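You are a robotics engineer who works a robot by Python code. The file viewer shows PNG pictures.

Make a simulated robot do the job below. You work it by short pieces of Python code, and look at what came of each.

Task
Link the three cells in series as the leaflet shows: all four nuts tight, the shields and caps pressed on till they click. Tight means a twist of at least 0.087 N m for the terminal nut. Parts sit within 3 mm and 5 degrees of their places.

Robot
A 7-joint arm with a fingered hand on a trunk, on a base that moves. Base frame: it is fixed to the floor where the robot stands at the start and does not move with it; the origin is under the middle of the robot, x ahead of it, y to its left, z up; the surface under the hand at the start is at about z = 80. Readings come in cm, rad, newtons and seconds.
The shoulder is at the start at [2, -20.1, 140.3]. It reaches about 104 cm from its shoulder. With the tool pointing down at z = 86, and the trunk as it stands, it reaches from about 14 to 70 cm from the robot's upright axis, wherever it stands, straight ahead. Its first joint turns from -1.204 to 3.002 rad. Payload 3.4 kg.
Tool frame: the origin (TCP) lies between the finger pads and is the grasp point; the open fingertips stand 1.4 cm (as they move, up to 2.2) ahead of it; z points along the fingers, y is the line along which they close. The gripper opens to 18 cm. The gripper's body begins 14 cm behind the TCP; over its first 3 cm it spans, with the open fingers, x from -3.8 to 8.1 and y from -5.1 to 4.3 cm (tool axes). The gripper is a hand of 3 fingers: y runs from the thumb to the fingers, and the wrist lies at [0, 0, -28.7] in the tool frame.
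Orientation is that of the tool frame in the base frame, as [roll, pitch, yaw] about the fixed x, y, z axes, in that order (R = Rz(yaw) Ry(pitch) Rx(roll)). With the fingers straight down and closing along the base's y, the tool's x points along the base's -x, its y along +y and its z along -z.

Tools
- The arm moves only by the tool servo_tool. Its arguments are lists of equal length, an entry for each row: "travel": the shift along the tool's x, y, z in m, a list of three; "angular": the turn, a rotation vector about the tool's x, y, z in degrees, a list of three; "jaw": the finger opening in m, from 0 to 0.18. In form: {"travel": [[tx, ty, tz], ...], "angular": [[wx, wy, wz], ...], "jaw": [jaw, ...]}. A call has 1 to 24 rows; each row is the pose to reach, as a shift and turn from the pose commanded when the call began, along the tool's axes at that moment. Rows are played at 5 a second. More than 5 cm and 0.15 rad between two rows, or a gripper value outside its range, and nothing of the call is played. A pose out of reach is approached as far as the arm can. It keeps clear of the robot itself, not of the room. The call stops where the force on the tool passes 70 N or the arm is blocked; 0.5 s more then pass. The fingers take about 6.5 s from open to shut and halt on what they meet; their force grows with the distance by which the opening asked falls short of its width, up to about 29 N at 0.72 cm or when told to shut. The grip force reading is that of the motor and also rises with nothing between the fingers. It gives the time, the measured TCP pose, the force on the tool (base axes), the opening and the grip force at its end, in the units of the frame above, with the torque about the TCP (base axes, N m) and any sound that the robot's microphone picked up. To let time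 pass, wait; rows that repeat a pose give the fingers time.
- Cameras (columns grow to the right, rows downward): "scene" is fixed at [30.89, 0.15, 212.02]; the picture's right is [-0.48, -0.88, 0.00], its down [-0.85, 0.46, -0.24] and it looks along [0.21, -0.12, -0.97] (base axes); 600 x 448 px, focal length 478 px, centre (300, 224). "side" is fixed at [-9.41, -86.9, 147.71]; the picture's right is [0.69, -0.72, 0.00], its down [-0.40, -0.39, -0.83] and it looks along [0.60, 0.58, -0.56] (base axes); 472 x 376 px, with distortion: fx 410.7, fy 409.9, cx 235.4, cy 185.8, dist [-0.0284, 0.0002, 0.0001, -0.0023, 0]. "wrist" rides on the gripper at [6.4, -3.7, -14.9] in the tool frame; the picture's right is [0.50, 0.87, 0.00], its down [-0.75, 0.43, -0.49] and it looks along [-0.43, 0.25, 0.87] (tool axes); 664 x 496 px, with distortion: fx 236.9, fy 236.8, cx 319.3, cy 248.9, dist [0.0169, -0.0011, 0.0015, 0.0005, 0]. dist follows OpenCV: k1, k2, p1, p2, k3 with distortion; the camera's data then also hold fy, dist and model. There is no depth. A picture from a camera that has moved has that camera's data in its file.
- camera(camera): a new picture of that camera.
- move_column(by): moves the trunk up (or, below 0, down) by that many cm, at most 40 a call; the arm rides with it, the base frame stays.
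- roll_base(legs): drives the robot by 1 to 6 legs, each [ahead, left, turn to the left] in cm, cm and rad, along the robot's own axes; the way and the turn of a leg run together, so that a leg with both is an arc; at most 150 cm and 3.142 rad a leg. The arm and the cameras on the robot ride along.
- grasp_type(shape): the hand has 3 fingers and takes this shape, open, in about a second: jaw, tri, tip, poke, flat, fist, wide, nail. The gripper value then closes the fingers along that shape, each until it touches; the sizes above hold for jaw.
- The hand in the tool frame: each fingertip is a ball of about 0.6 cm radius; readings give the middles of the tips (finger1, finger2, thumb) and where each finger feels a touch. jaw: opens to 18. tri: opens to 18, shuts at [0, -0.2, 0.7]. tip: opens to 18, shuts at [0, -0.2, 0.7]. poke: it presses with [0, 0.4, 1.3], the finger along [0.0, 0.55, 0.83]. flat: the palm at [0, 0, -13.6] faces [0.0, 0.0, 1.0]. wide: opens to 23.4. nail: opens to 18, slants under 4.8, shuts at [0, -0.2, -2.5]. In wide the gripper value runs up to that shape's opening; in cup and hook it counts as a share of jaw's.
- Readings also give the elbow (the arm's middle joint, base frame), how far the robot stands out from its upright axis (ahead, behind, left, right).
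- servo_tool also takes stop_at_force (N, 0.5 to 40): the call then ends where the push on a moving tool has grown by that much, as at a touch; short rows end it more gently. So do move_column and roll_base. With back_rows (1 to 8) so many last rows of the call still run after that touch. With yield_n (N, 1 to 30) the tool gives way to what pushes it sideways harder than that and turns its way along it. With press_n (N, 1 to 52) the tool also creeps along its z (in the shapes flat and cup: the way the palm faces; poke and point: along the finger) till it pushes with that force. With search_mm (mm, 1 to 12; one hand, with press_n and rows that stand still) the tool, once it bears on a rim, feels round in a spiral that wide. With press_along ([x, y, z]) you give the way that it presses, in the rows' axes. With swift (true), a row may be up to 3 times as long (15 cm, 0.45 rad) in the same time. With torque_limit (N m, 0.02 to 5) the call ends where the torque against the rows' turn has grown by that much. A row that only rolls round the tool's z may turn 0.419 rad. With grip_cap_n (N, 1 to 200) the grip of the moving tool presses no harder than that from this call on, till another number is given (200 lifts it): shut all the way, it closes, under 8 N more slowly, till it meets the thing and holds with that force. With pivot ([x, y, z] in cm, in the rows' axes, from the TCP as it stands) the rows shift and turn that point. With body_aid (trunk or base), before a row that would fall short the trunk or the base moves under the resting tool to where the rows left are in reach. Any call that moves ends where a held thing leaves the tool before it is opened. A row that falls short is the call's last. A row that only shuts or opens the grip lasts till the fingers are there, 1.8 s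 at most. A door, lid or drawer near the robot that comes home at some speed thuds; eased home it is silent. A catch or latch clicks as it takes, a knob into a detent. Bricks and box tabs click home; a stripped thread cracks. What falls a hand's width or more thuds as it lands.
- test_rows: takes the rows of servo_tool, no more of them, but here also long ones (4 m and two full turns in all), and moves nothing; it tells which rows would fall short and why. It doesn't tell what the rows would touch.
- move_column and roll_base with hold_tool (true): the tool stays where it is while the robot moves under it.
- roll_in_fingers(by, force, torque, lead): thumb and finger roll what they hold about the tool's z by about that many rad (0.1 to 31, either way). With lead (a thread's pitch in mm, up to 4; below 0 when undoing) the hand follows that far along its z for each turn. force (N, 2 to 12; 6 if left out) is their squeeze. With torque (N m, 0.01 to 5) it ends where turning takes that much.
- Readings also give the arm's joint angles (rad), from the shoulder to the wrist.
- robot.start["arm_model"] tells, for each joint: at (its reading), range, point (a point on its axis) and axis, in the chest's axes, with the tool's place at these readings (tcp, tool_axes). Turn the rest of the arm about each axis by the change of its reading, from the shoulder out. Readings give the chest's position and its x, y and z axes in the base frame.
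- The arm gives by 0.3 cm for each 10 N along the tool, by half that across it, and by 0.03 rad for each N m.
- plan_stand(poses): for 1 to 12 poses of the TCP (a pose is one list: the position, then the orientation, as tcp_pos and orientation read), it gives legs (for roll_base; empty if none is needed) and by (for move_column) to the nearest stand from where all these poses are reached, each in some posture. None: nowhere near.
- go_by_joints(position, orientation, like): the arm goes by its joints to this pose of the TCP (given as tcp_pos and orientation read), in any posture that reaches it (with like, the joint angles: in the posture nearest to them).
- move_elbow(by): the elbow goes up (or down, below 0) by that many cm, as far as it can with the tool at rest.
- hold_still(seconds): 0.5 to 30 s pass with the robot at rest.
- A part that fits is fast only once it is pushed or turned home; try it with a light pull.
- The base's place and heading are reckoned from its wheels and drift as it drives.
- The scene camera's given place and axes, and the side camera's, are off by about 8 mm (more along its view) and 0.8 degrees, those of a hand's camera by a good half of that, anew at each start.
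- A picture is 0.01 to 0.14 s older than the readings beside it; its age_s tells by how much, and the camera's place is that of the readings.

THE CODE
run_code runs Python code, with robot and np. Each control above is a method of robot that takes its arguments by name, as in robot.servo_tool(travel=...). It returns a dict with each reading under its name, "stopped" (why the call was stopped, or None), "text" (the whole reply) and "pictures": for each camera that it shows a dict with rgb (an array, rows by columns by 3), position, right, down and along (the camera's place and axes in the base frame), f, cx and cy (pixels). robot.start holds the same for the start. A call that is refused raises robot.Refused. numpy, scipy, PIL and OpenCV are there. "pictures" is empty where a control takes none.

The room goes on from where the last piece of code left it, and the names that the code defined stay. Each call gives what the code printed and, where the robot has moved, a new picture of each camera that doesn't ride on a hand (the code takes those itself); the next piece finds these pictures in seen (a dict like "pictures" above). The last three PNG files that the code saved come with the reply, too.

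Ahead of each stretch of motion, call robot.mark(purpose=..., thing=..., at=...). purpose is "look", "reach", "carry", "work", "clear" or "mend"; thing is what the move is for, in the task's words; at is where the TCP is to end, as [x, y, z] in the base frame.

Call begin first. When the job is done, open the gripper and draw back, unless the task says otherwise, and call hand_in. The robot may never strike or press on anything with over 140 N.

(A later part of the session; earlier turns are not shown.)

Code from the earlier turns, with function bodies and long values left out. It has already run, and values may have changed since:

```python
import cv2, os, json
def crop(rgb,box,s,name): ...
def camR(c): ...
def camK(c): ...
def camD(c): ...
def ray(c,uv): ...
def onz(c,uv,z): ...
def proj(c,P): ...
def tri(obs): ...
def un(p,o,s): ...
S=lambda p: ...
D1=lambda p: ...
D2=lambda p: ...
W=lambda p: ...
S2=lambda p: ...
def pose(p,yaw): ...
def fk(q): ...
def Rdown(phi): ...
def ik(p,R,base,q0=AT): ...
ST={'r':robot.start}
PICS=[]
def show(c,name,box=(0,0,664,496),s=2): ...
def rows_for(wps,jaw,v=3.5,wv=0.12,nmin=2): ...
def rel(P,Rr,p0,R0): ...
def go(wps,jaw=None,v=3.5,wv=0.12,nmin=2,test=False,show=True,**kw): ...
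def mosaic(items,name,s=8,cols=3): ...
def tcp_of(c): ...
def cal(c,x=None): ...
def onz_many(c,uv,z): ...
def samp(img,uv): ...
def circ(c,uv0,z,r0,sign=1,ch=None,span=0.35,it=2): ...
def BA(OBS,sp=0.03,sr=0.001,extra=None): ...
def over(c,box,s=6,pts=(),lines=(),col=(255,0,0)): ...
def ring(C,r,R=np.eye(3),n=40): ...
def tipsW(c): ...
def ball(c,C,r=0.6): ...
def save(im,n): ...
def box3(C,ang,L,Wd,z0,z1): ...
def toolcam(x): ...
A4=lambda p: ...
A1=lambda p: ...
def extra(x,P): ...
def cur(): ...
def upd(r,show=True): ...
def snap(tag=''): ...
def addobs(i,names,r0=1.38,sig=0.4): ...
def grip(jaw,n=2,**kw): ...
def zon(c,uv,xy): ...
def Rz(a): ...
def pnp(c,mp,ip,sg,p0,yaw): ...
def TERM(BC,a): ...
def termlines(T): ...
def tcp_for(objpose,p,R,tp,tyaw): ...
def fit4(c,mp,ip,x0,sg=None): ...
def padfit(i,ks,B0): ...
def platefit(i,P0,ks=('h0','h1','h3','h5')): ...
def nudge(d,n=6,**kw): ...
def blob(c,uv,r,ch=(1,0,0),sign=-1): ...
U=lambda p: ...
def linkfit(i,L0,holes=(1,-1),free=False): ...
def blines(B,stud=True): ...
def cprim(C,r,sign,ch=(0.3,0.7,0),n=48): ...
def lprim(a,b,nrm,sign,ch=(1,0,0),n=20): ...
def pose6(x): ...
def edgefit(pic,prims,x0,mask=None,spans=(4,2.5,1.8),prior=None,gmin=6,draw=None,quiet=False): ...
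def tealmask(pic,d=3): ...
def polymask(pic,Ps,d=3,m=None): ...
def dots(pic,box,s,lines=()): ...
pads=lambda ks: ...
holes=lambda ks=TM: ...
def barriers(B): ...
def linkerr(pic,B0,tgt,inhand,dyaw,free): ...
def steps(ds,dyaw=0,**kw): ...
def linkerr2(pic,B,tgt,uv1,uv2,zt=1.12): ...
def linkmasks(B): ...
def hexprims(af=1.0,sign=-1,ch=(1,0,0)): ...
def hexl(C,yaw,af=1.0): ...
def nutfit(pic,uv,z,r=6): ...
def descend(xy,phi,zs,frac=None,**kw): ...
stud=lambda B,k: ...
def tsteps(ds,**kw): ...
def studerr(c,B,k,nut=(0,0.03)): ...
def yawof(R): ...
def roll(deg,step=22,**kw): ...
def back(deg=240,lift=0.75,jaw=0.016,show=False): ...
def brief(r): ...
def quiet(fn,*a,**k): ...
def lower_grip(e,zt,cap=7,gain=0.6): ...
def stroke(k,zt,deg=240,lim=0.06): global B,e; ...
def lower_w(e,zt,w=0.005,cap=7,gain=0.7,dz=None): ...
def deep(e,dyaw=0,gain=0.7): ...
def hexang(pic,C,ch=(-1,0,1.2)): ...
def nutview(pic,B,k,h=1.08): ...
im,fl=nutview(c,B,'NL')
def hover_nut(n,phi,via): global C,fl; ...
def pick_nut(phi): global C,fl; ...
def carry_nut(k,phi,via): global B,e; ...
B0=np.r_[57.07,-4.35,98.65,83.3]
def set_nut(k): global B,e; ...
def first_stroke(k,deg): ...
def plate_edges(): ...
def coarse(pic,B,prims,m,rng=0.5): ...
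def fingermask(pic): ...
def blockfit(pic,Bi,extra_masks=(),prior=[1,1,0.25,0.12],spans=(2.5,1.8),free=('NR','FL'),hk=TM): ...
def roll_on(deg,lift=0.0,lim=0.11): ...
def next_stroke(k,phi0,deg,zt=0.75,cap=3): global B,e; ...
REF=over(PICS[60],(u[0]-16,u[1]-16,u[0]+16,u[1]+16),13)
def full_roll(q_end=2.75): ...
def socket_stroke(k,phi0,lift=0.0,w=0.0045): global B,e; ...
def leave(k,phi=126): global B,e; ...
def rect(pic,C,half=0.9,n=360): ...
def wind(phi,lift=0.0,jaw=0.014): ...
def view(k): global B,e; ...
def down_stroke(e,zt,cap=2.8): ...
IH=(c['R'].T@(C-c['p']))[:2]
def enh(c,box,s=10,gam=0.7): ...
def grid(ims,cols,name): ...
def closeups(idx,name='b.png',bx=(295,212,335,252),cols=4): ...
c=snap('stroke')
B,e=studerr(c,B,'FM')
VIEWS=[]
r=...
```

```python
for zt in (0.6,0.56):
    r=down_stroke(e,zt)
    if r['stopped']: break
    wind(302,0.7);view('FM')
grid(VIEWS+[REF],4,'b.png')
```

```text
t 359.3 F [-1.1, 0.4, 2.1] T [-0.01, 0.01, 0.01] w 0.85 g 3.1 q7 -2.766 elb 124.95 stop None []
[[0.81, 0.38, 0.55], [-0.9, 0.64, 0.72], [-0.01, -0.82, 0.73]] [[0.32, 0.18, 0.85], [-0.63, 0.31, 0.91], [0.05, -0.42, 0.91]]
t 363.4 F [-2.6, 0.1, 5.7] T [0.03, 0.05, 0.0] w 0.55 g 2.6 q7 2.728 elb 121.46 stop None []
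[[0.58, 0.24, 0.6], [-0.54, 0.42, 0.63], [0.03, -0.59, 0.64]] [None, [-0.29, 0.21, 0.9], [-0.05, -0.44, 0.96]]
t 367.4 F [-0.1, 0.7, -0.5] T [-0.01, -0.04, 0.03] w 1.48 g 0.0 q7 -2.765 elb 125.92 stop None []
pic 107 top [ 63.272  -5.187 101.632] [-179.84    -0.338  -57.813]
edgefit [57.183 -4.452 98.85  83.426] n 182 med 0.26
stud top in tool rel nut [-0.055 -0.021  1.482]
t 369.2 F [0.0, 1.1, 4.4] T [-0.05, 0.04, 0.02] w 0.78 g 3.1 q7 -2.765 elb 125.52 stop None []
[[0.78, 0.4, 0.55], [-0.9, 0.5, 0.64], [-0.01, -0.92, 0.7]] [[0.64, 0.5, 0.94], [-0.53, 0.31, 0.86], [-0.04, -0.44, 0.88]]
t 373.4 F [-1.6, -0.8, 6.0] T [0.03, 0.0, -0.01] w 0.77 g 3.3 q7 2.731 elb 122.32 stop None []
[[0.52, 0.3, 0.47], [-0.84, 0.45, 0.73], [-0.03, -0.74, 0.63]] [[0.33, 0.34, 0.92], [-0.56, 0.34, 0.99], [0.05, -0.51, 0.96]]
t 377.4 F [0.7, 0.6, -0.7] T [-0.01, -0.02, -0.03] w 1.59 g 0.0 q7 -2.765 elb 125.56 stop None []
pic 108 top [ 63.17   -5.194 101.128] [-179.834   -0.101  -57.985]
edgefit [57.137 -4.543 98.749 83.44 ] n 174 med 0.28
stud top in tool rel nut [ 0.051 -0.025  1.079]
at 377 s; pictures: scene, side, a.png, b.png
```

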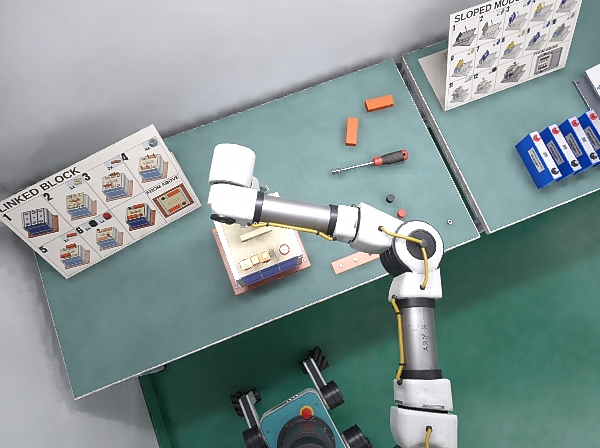

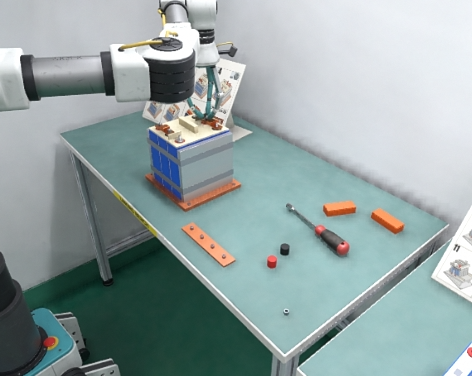

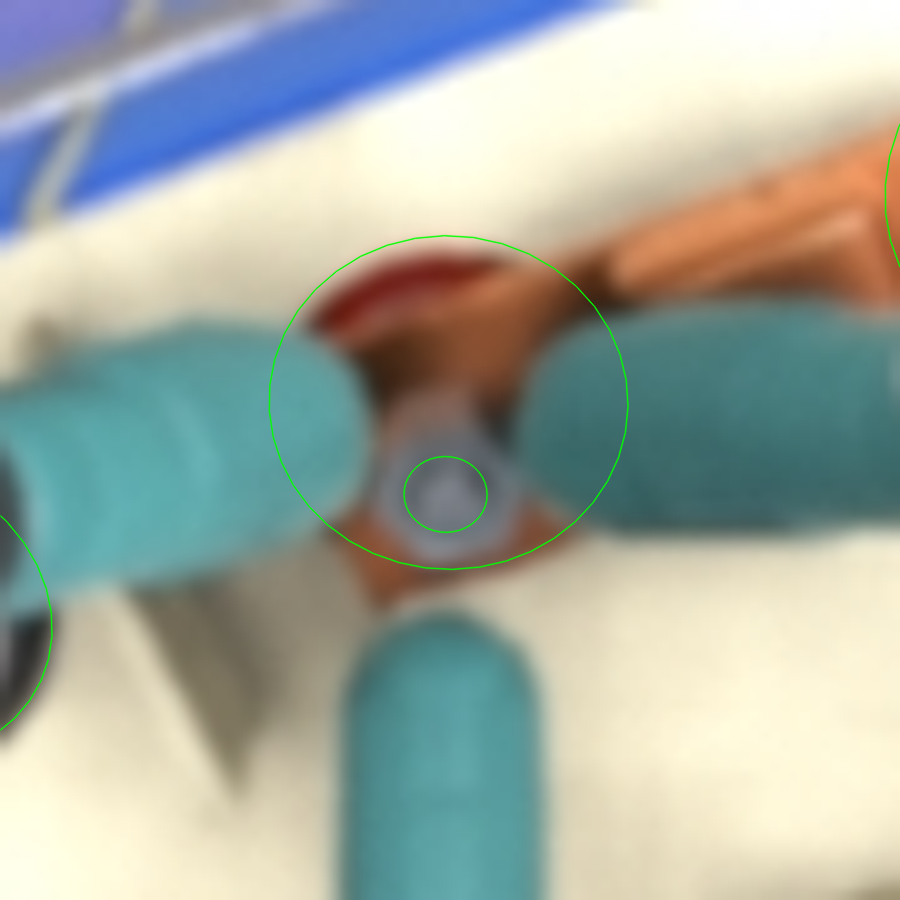

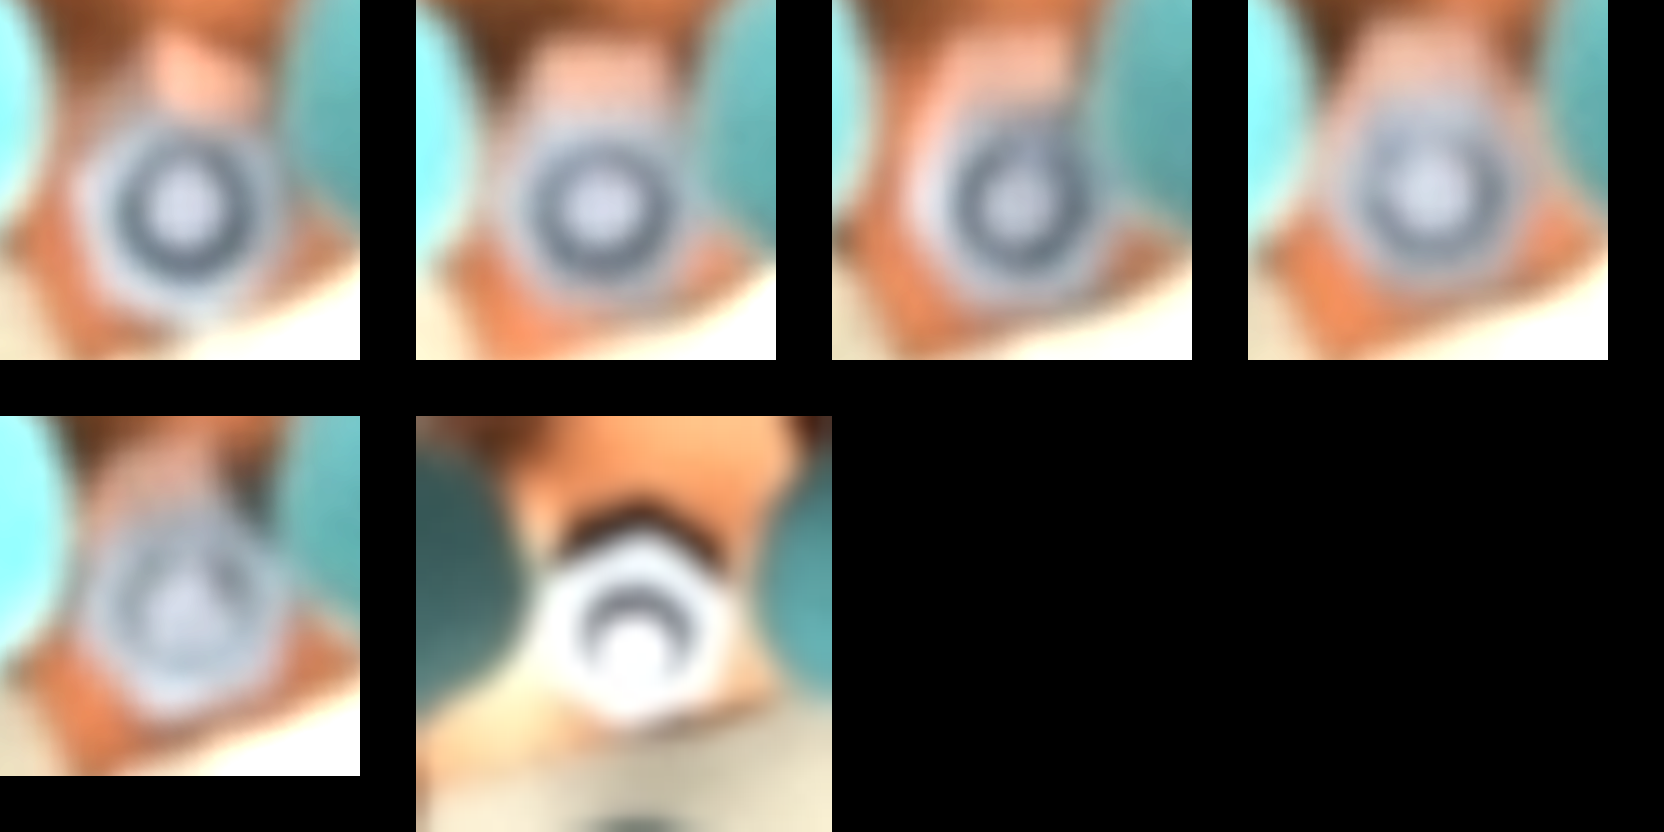

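```python
r=down_stroke(e,0.55)
if not r['stopped']:
    wind(126,0.8);view('FM')
grid(VIEWS[-2:]+[REF],4,'b.png')
```

```text
t 379.3 F [0.1, -0.2, 4.4] T [0.02, 0.0, 0.02] w 0.71 g 2.8 q7 -2.763 elb 125.55 stop None []
[[0.54, 0.16, 0.62], [-0.65, 0.54, 0.57], [-0.01, -0.66, 0.63]] [[0.27, 0.19, 1.12], [-0.49, 0.31, 1.14], [0.11, -0.42, 0.93]]
t 383.5 F [0.9, -0.5, 4.2] T [0.02, -0.02, -0.01] w 0.6 g 3.3 q7 2.728 elb 122.08 stop None []
[[0.37, 0.19, 0.63], [-0.54, 0.44, 0.56], [0.02, -0.68, 0.66]] [[0.29, 0.0, 1.18], [-0.34, 0.31, 1.28], [0.07, -0.6, 1.1]]
t 385.8 F [0.2, 0.8, -0.3] T [-0.06, -0.01, -0.03] w 1.56 g 0.1 q7 0.305 elb 124.72 stop None []
pic 109 top [ 63.244  -5.06  101.406] [-179.885    0.3    125.942]
edgefit [56.989 -4.246 98.698 83.457] n 207 med 0.19
stud top in tool rel nut [ 0.218 -0.114  1.408]
at 386 s; pictures: scene, side, a.png, b.png
```

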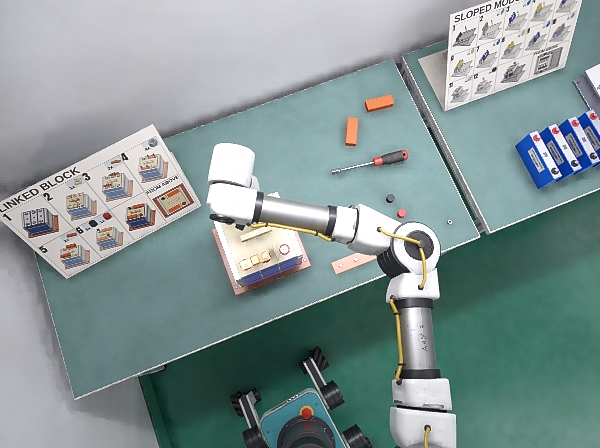

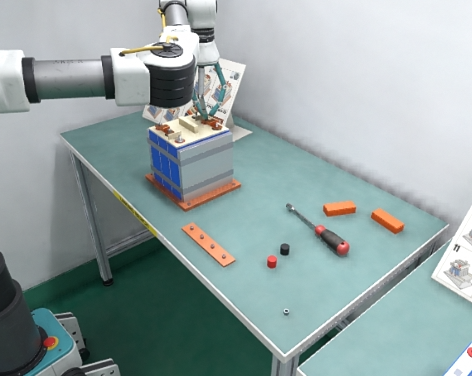

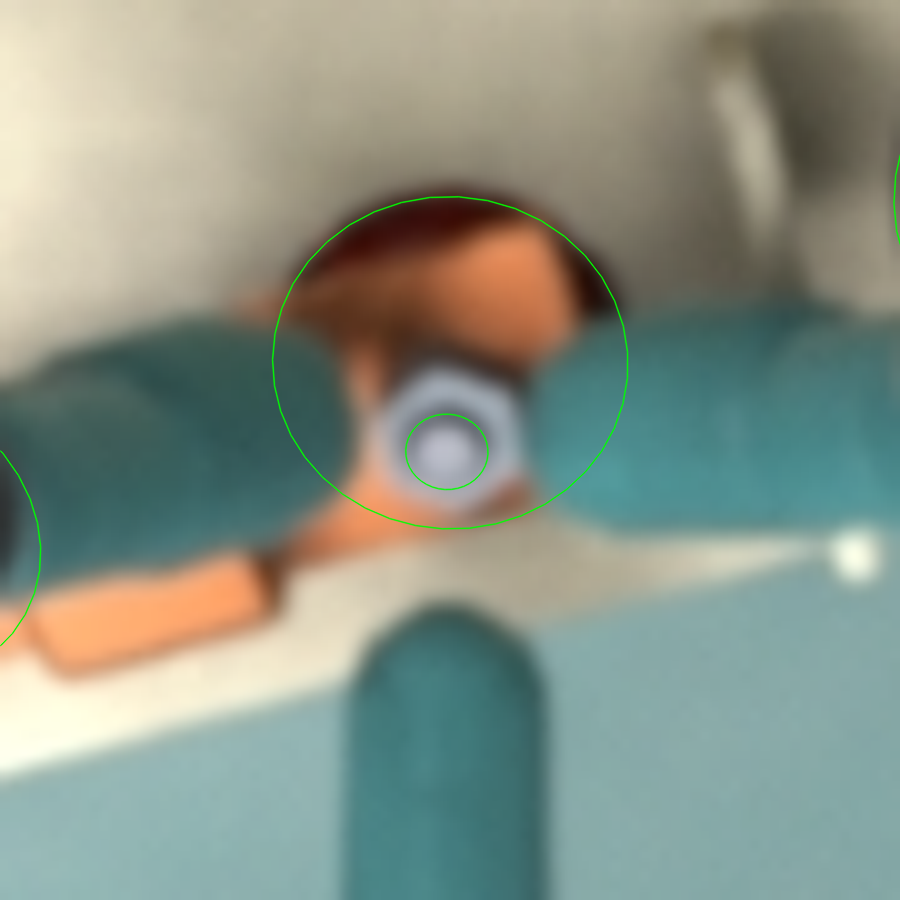

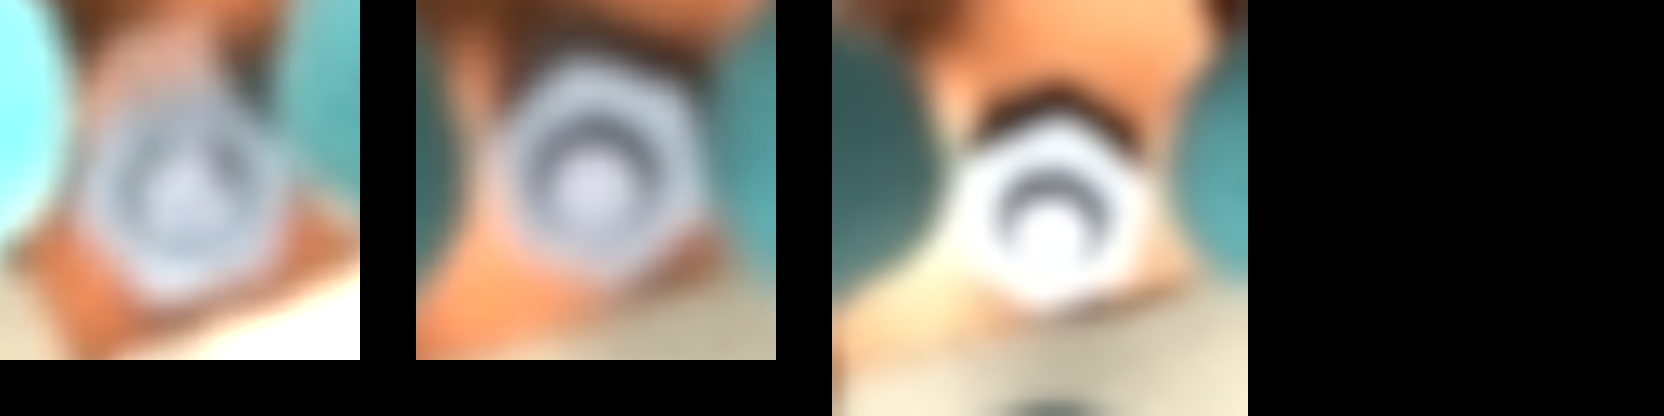

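```python
def rv(i,k,h=1.08):
    c=PICS[i];Bk=quiet(blockfit,c,B0);Cc,f_=quiet(hexang,c,stud(Bk,k)+[0,0,h]);im,tn=rect(c,Cc)
    prof=im[:,170:190,2].mean(1)
    im=im.copy();cv2.drawMarker(im,(180,180),(255,0,0),0,14,1);cv2.putText(im,'%d %s tn%.2f fl%.0f'%(i,k,tn,f_),(5,20),0,0.6,(0,0,255),2)
    cv2.polylines(im,[np.c_[prof*0.3,np.arange(360)].astype(np.int32)],False,(0,255,0),1)
    return im
grid([rv(60,'NL'),rv(63,'NL'),rv(68,'NL'),rv(73,'NL'),rv(87,'NM'),rv(91,'NM'),rv(93,'NM'),rv(109,'FM'),rv(92,'NM'),rv(88,'NM'),rv(57,'NL'),rv(108,'FM')],4,'b.png')
```

```text
at 386 s; pictures: b.png
```

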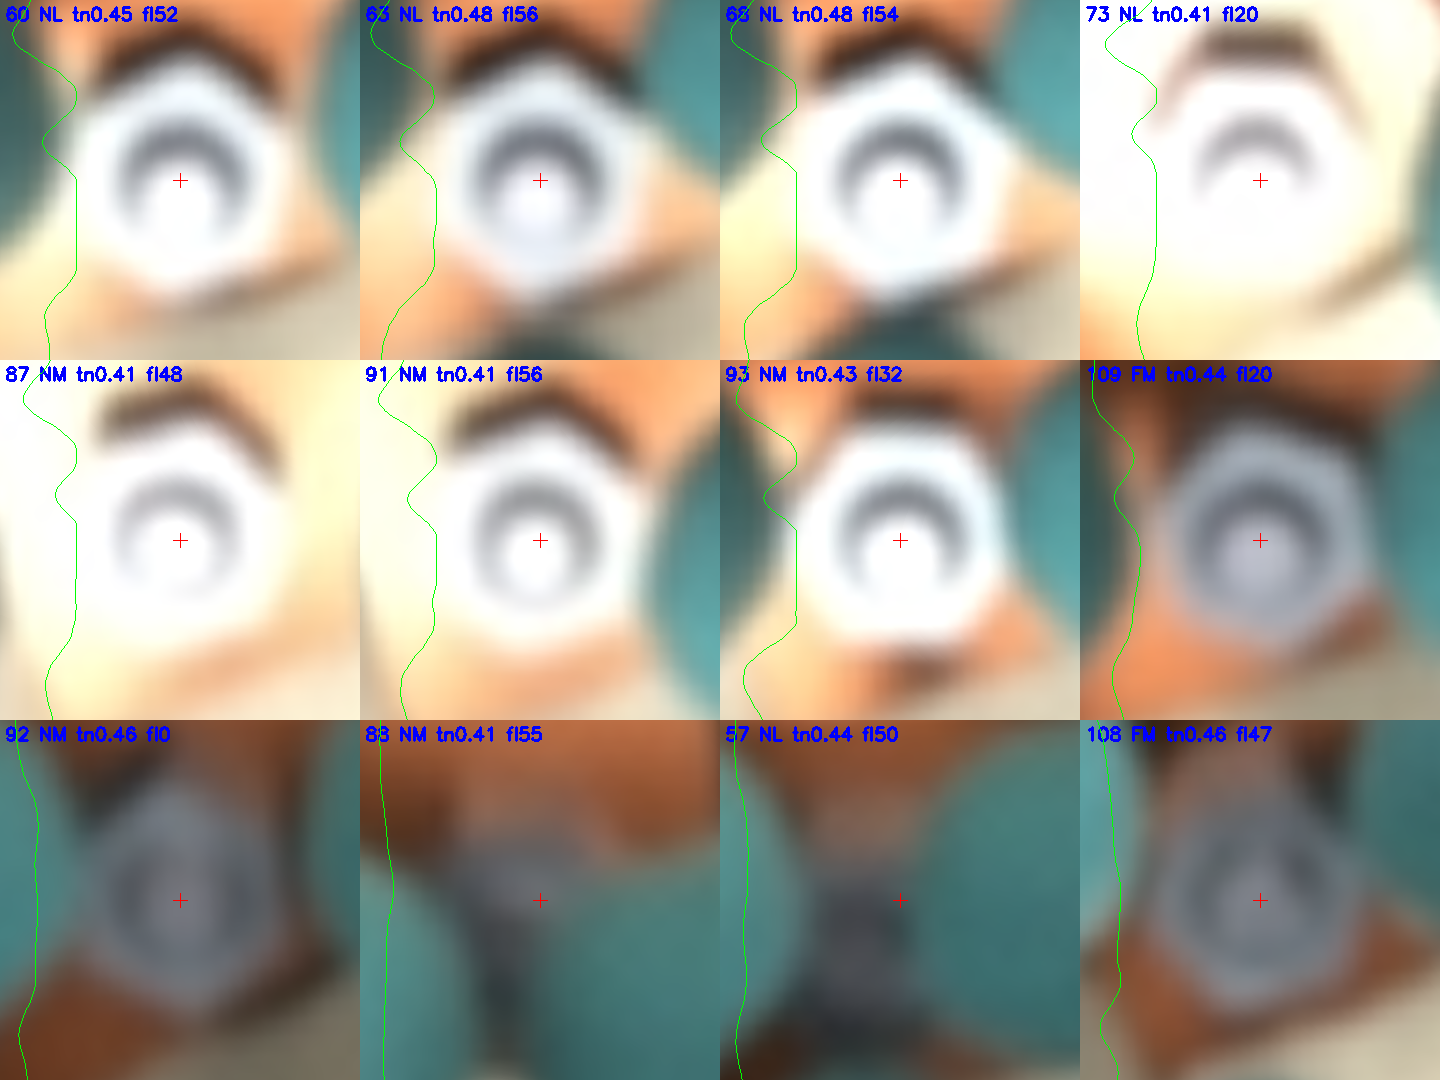

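```python
wind(292,0.0);view('FM');r=down_stroke(e,0.5)
if not r['stopped']:
    wind(126,0.8);view('FM')
    grid([rv(63,'NL'),rv(93,'NM'),rv(109,'FM'),rv(len(PICS)-1,'FM')],4,'b.png')
```

```text
t 388.3 F [0.2, 0.8, 0.0] T [-0.02, 0.02, 0.03] w 1.56 g 0.1 q7 -2.59 elb 125.53 stop None []
pic 110 top [ 63.33   -5.101 101.289] [-179.788   -0.338  -67.918]
edgefit [57.236 -4.46  98.567 83.492] n 144 med 0.2
stud top in tool rel nut [0.026 0.025 1.422]
t 390.2 F [-0.6, 0.7, 4.2] T [0.0, 0.02, -0.01] w 0.7 g 3.3 q7 -2.588 elb 125.24 stop None []
[[0.61, 0.26, 0.56], [-0.87, 0.33, 0.66], [0.06, -0.84, 0.78]] [[0.4, 0.26, 1.07], [-0.49, 0.28, 0.98], [0.02, -0.55, 0.95]]
t 394.2 F [-1.9, -1.0, 6.4] T [0.05, 0.09, -0.01] w 0.71 g 2.1 q7 2.724 elb 121.53 stop None []
[[0.61, 0.26, 0.56], [-0.5, 0.52, 0.65], [-0.08, -0.62, 0.61]] [None, [-0.26, 0.34, 0.95], [-0.01, -0.47, 1.02]]
t 396.6 F [0.2, -0.2, 0.4] T [0.01, 0.0, 0.04] w 1.39 g 0.1 q7 0.304 elb 124.07 stop None []
pic 111 top [ 63.235  -5.224 101.373] [179.841   0.287 126.042]
edgefit [57.011 -4.419 98.688 83.351] n 199 med 0.19
stud top in tool rel nut [ 0.183 -0.11   1.383]
at 397 s; pictures: scene, side, a.png, b.png
```

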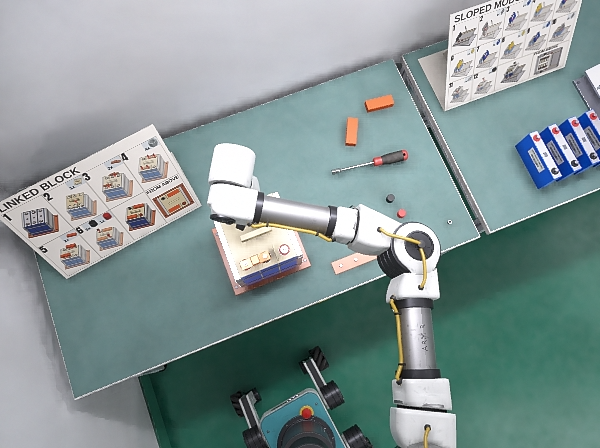

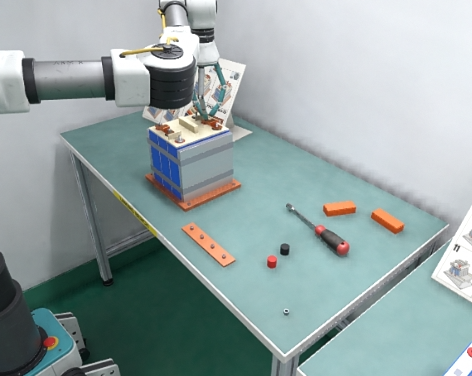

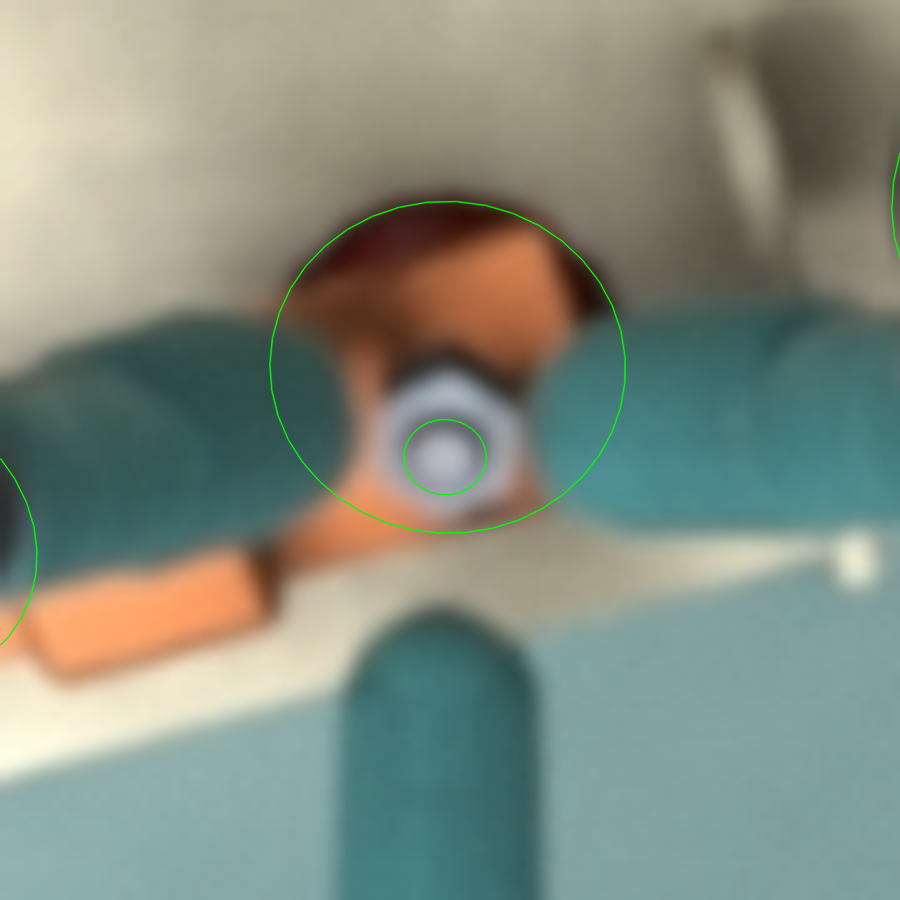

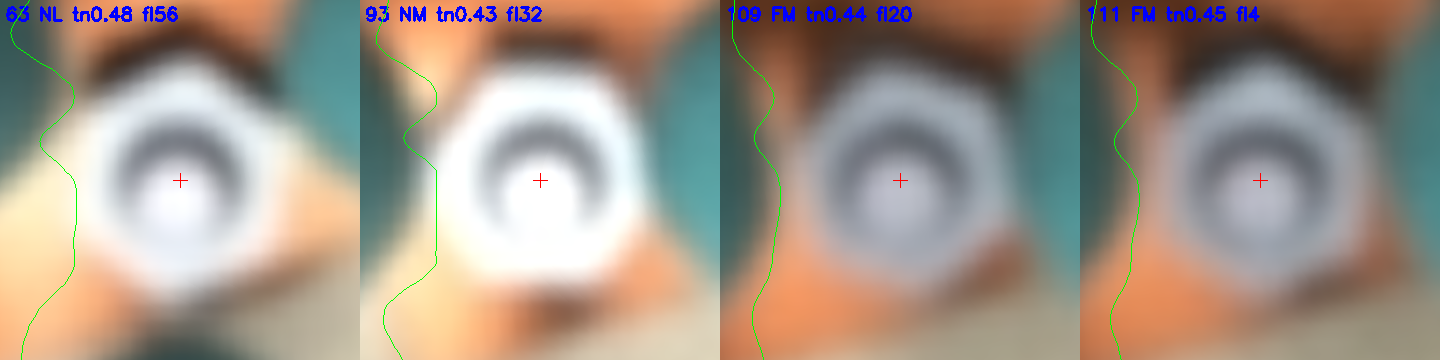

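```python
hover_nut(np.array([38.1,-55.7,80.7]),226,[((63.1,-5.7,104.5),130),((55,-24,103),162)])
print((fl+30)%60)
```

```text
t 401.4 F [-0.3, 0.2, -0.7] T [-0.03, 0.0, 0.02] w 2.4 g 0.0 q7 -2.32 elb 125.64 stop None []
pic 112 nuthover [ 37.77  -55.677  84.421] [ 179.842   -0.262 -134.339]
nut [ 38.044 -55.871  80.87 ] hole r 0.265 outer 0.56 flat normal 30.5 strength 5.6 tool [-0.069 -0.342  3.55 ]
0.5469643442332028
at 401 s; pictures: scene, side, a.png
```

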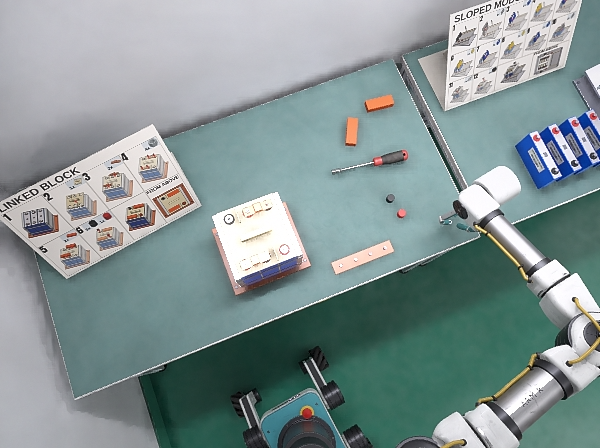

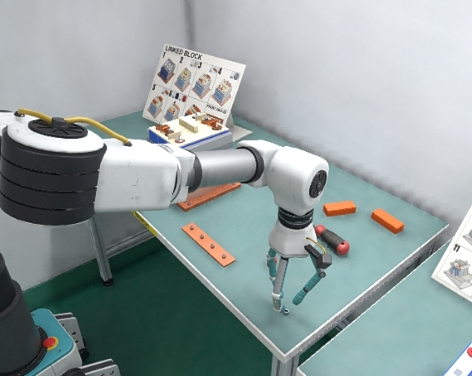

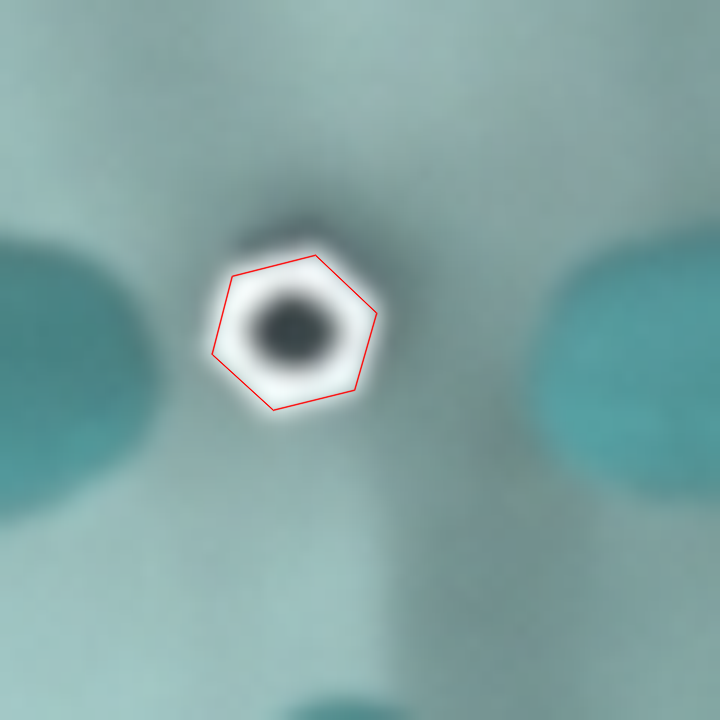

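```python
ok=pick_nut(241);print(ok)
r=ST['r']
if r.get('touch') and all(r['touch']) and r['gripper_width']>0.35 and r['gripper_width']<1.2:
    c=snap('nutgrip');C,_=nutfit(c,(315,231.5),c['p'][2]-0.62);IH=(c['R'].T@(C-c['p']))[:2];print(IH)
    if np.hypot(*IH)<0.3:
        carry_nut('FR',297,[((45,-45,97),254),((56,-24,104.5),280)])
closeups((96,-3,-2,-1),'c.png')
```

```text
t 404.1 F [-0.7, 0.3, 0.2] T [0.0, -0.04, 0.0] w 2.04 g 0.0 q7 -2.602 elb 124.91 stop stopped in row 10: the force on the tool changed by as much as was asked; the commanded pose now lies on the row's line, as far along as the tool got []
None
pic 113 nutdown [ 38.094 -55.635  81.432] [ 179.971   -0.088 -118.805]
nut [ 38.027 -55.577  80.812] hole r 0.286 outer 0.56 flat normal 30.7 strength 7.6 tool [-0.02   0.086  0.62 ]
t 405.6 F [0.4, -0.5, -0.8] T [0.0, -0.03, -0.02] w 0.75 g 6.1 q7 -2.602 elb 124.91 stop None []
[[0.78, 0.46, 0.66], [-0.81, 0.52, 0.73], [0.0, -0.8, 0.66]] [[0.41, 0.3, 0.7], [-0.44, 0.25, 0.67], [0.02, -0.4, 0.69]]
True
pic 114 nutgrip [ 38.094 -55.655  81.432] [ 179.965   -0.088 -118.815]
nut [ 38.001 -55.539  80.812] hole r 0.271 outer 0.52 flat normal 0.1 strength 2.7 tool [-0.058  0.137  0.62 ]
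[-0.058  0.137]
t 410.6 F [-0.1, -0.5, 0.1] T [-0.01, -0.02, 0.03] w 0.75 g 5.7 q7 -2.738 elb 124.49 stop None []
pic 115 nutover [ 62.389 -10.251 102.913] [-179.666    0.038  -63.265]
edgefit [57.105 -4.522 98.81  83.321] n 171 med 0.29
stud top in tool rel nut [ 0.041 -0.21   2.804]
at 411 s; pictures: scene, side, a.png, b.png, c.png
```

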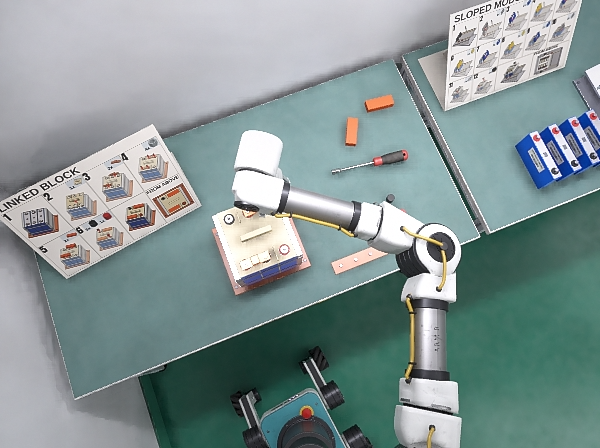

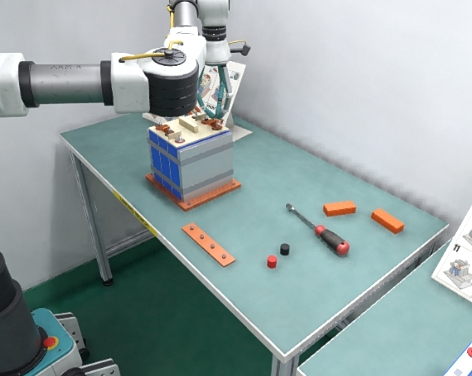

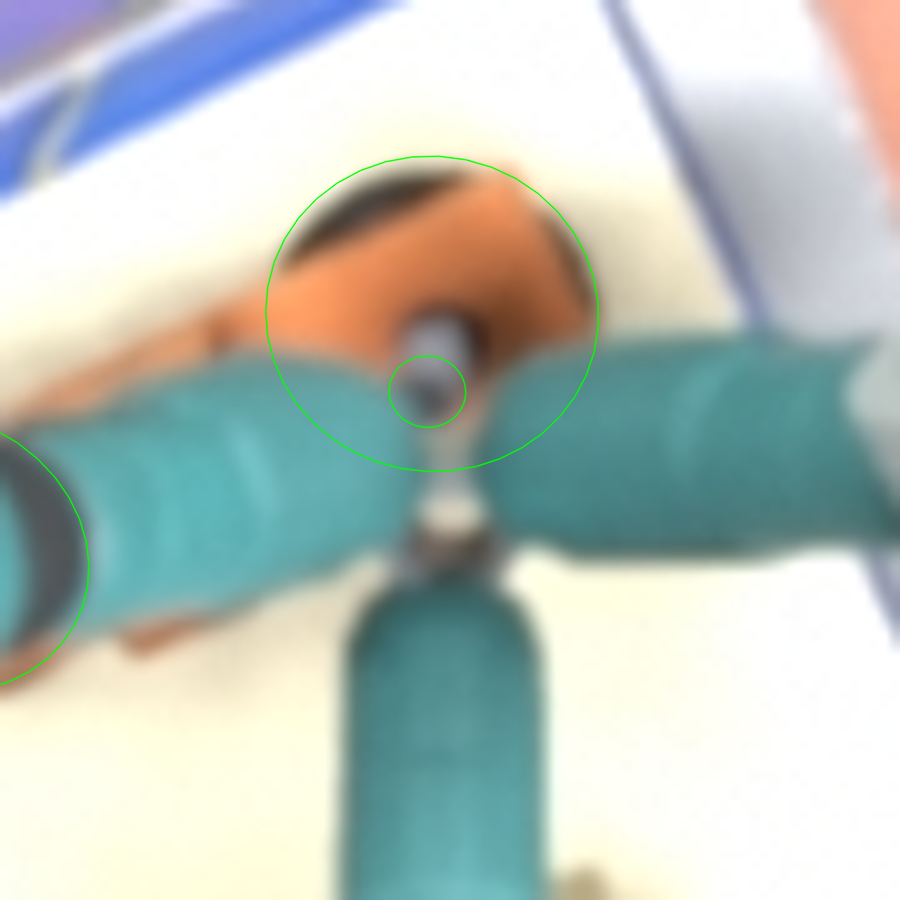

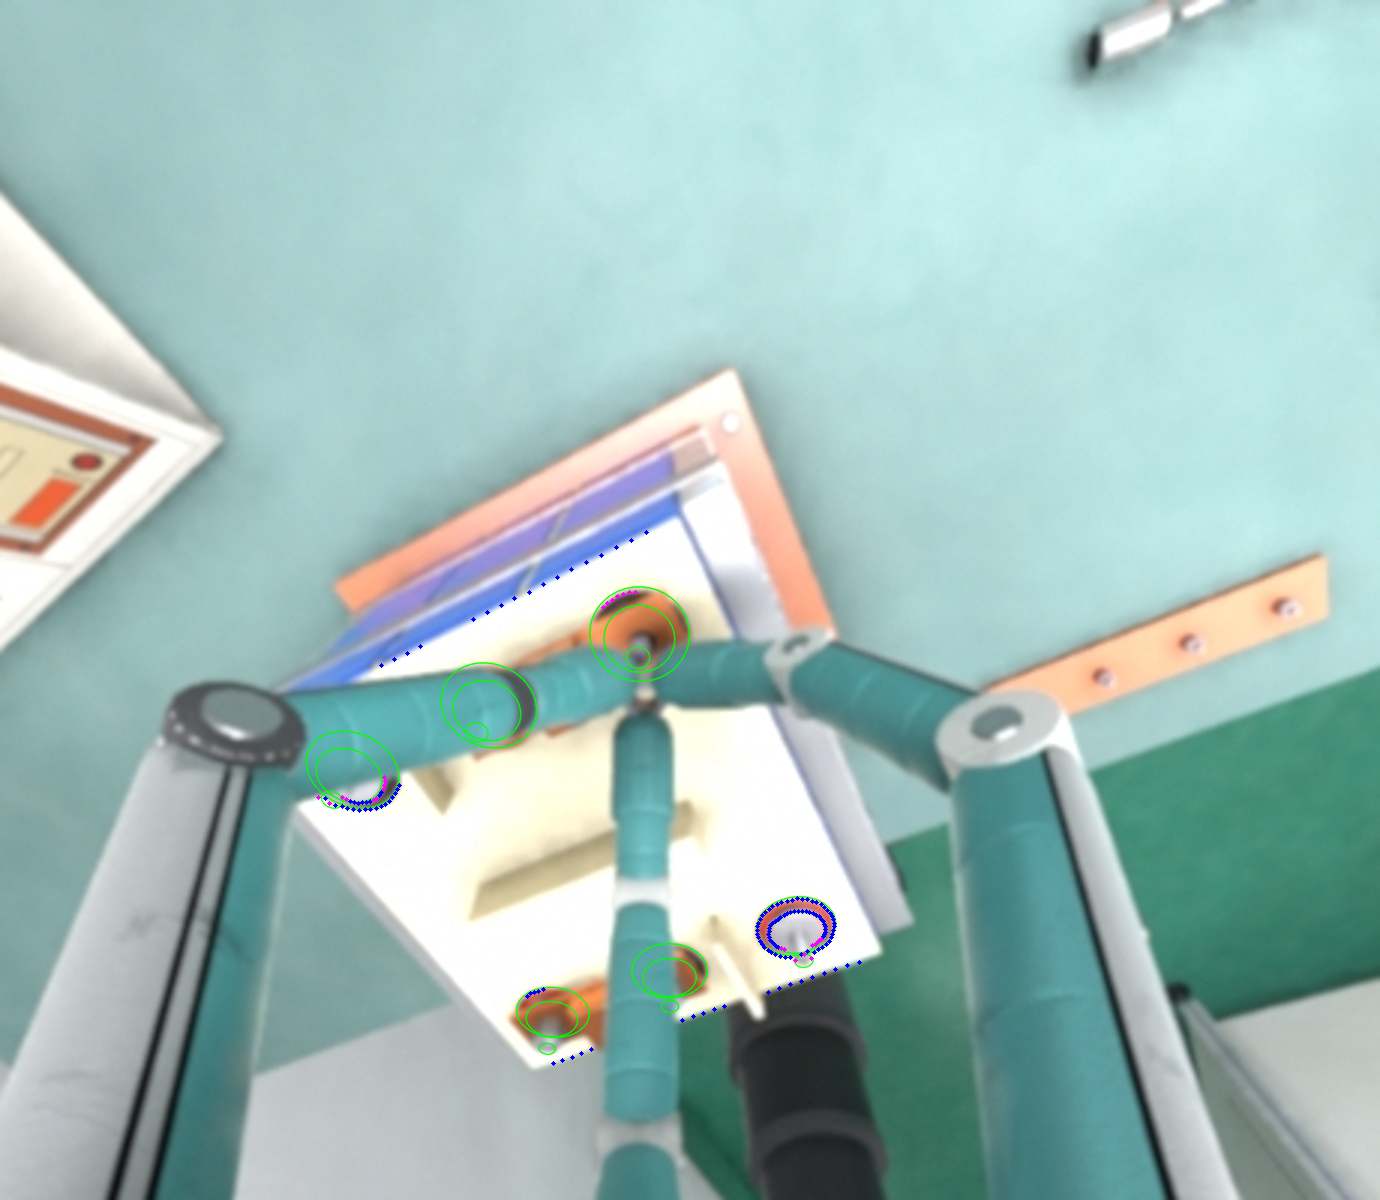

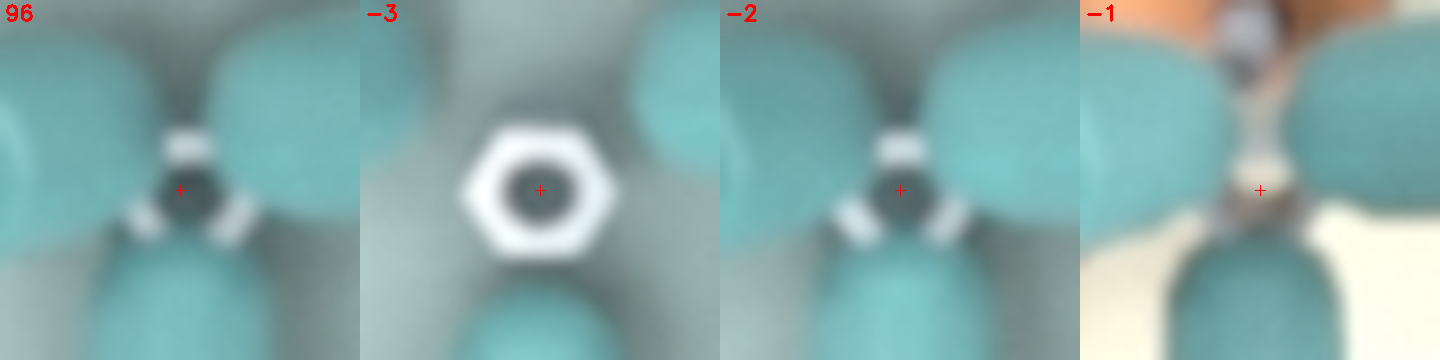

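```python
IH=np.array([-0.02,0.11]);k='FR'
B,e=quiet(studerr,PICS[-1],B,k,IH)
r=quiet(tsteps,[(0.85*e[0],0.85*e[1],z*(e[2]-1.6)) for z in (0.3,0.7,1)]);brief(r)
c=snap('nutover2');B,e=studerr(c,B,k,IH)
if np.hypot(*e[:2])<0.3:
    r=quiet(tsteps,[(0.7*e[0],0.7*e[1],z) for z in np.linspace(0,e[2]-1.12,5)],stop_at_force=2.5);brief(r);print(r['fingertips'],r.get('touch'))
    c=snap('nuton');B,e=studerr(c,B,k,IH)
closeups((99,101,-2,-1))
```

```text
t 411.5 F [0.4, -0.4, -0.9] T [0.0, -0.01, 0.04] w 0.75 g 6.3 q7 -2.745 elb 123.96 stop None []
pic 116 nutover2 [ 62.771 -10.116 101.834] [-179.626    0.164  -63.365]
edgefit [57.208 -4.426 98.75  83.285] n 176 med 0.32
stud top in tool rel nut [-0.025 -0.023  1.784]
t 412.8 F [0.8, 0.4, 1.4] T [-0.01, -0.02, 0.01] w 0.78 g 5.8 q7 -2.744 elb 123.67 stop None []
[[0.78, 0.46, 0.66], [-0.79, 0.52, 0.62], [0.0, -0.8, 0.66]] [[0.52, 0.2, 0.7], [-0.6, 0.35, 0.7], [-0.03, -0.37, 0.68]]
pic 117 nuton [ 62.795 -10.082 101.298] [-179.569    0.046  -63.322]
edgefit [57.135 -4.428 98.701 83.264] n 179 med 0.31
stud top in tool rel nut [-0.039  0.081  1.295]
at 413 s; pictures: scene, side, a.png, b.png
```

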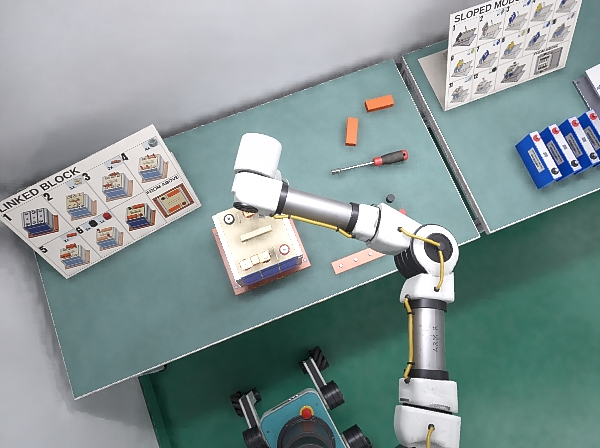

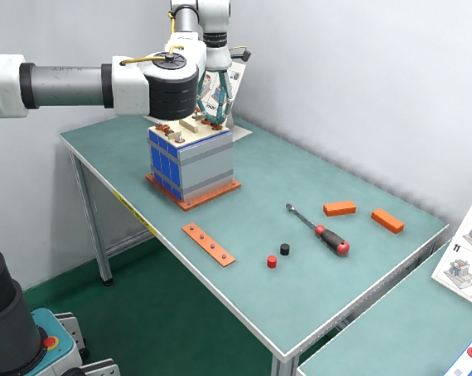

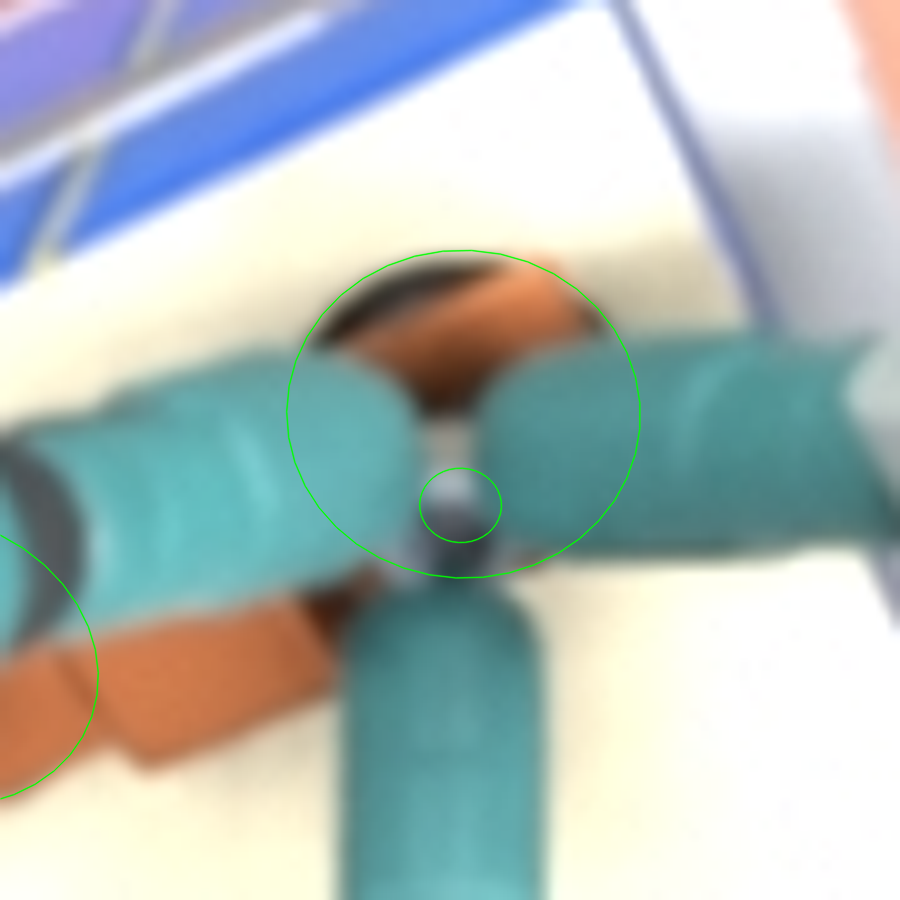

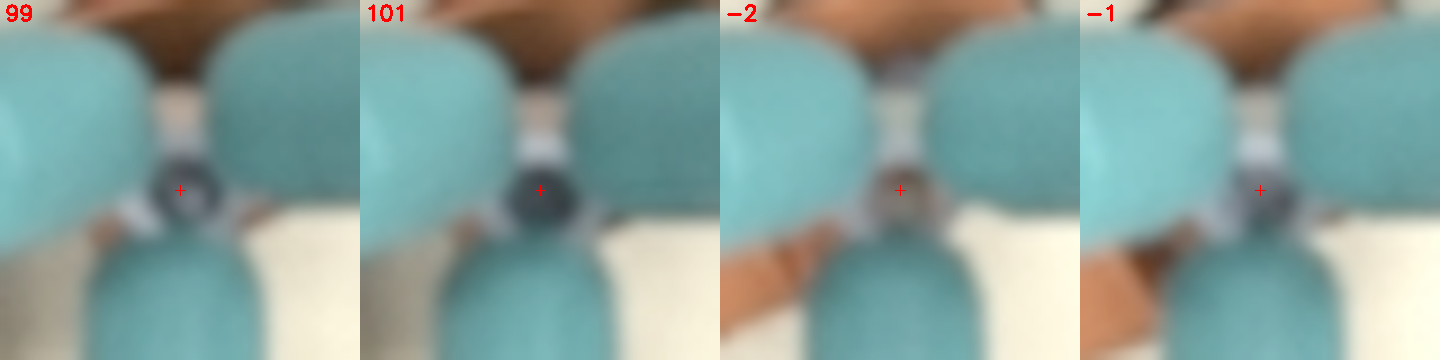

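```python
r=quiet(tsteps,[(-0.05,0.06,0.0)]*3+[(-0.05,0.06,0.05*i) for i in range(1,5)]+[(-0.05,0.06,0.2)]*2,press_n=2.0);brief(r);print(r['fingertips'],r.get('touch'))
c=snap('nuton');B,e=studerr(c,B,k,IH)
closeups((101,102,-2,-1))
```

```text
t 415.0 F [0.3, -0.4, 0.8] T [-0.02, -0.01, 0.01] w 0.79 g 6.2 q7 -2.74 elb 123.26 stop None []
[[0.78, 0.46, 0.66], [-0.79, 0.52, 0.62], [0.0, -0.8, 0.66]] [[0.48, 0.16, 0.69], [-0.52, 0.19, 0.69], [-0.04, -0.39, 0.63]]
pic 118 nuton [ 62.519  -9.989 100.867] [-179.647   -0.008  -63.266]
edgefit [57.007 -4.411 98.663 83.243] n 174 med 0.33
stud top in tool rel nut [ 0.094 -0.018  0.903]
at 415 s; pictures: scene, side, a.png, b.png
```

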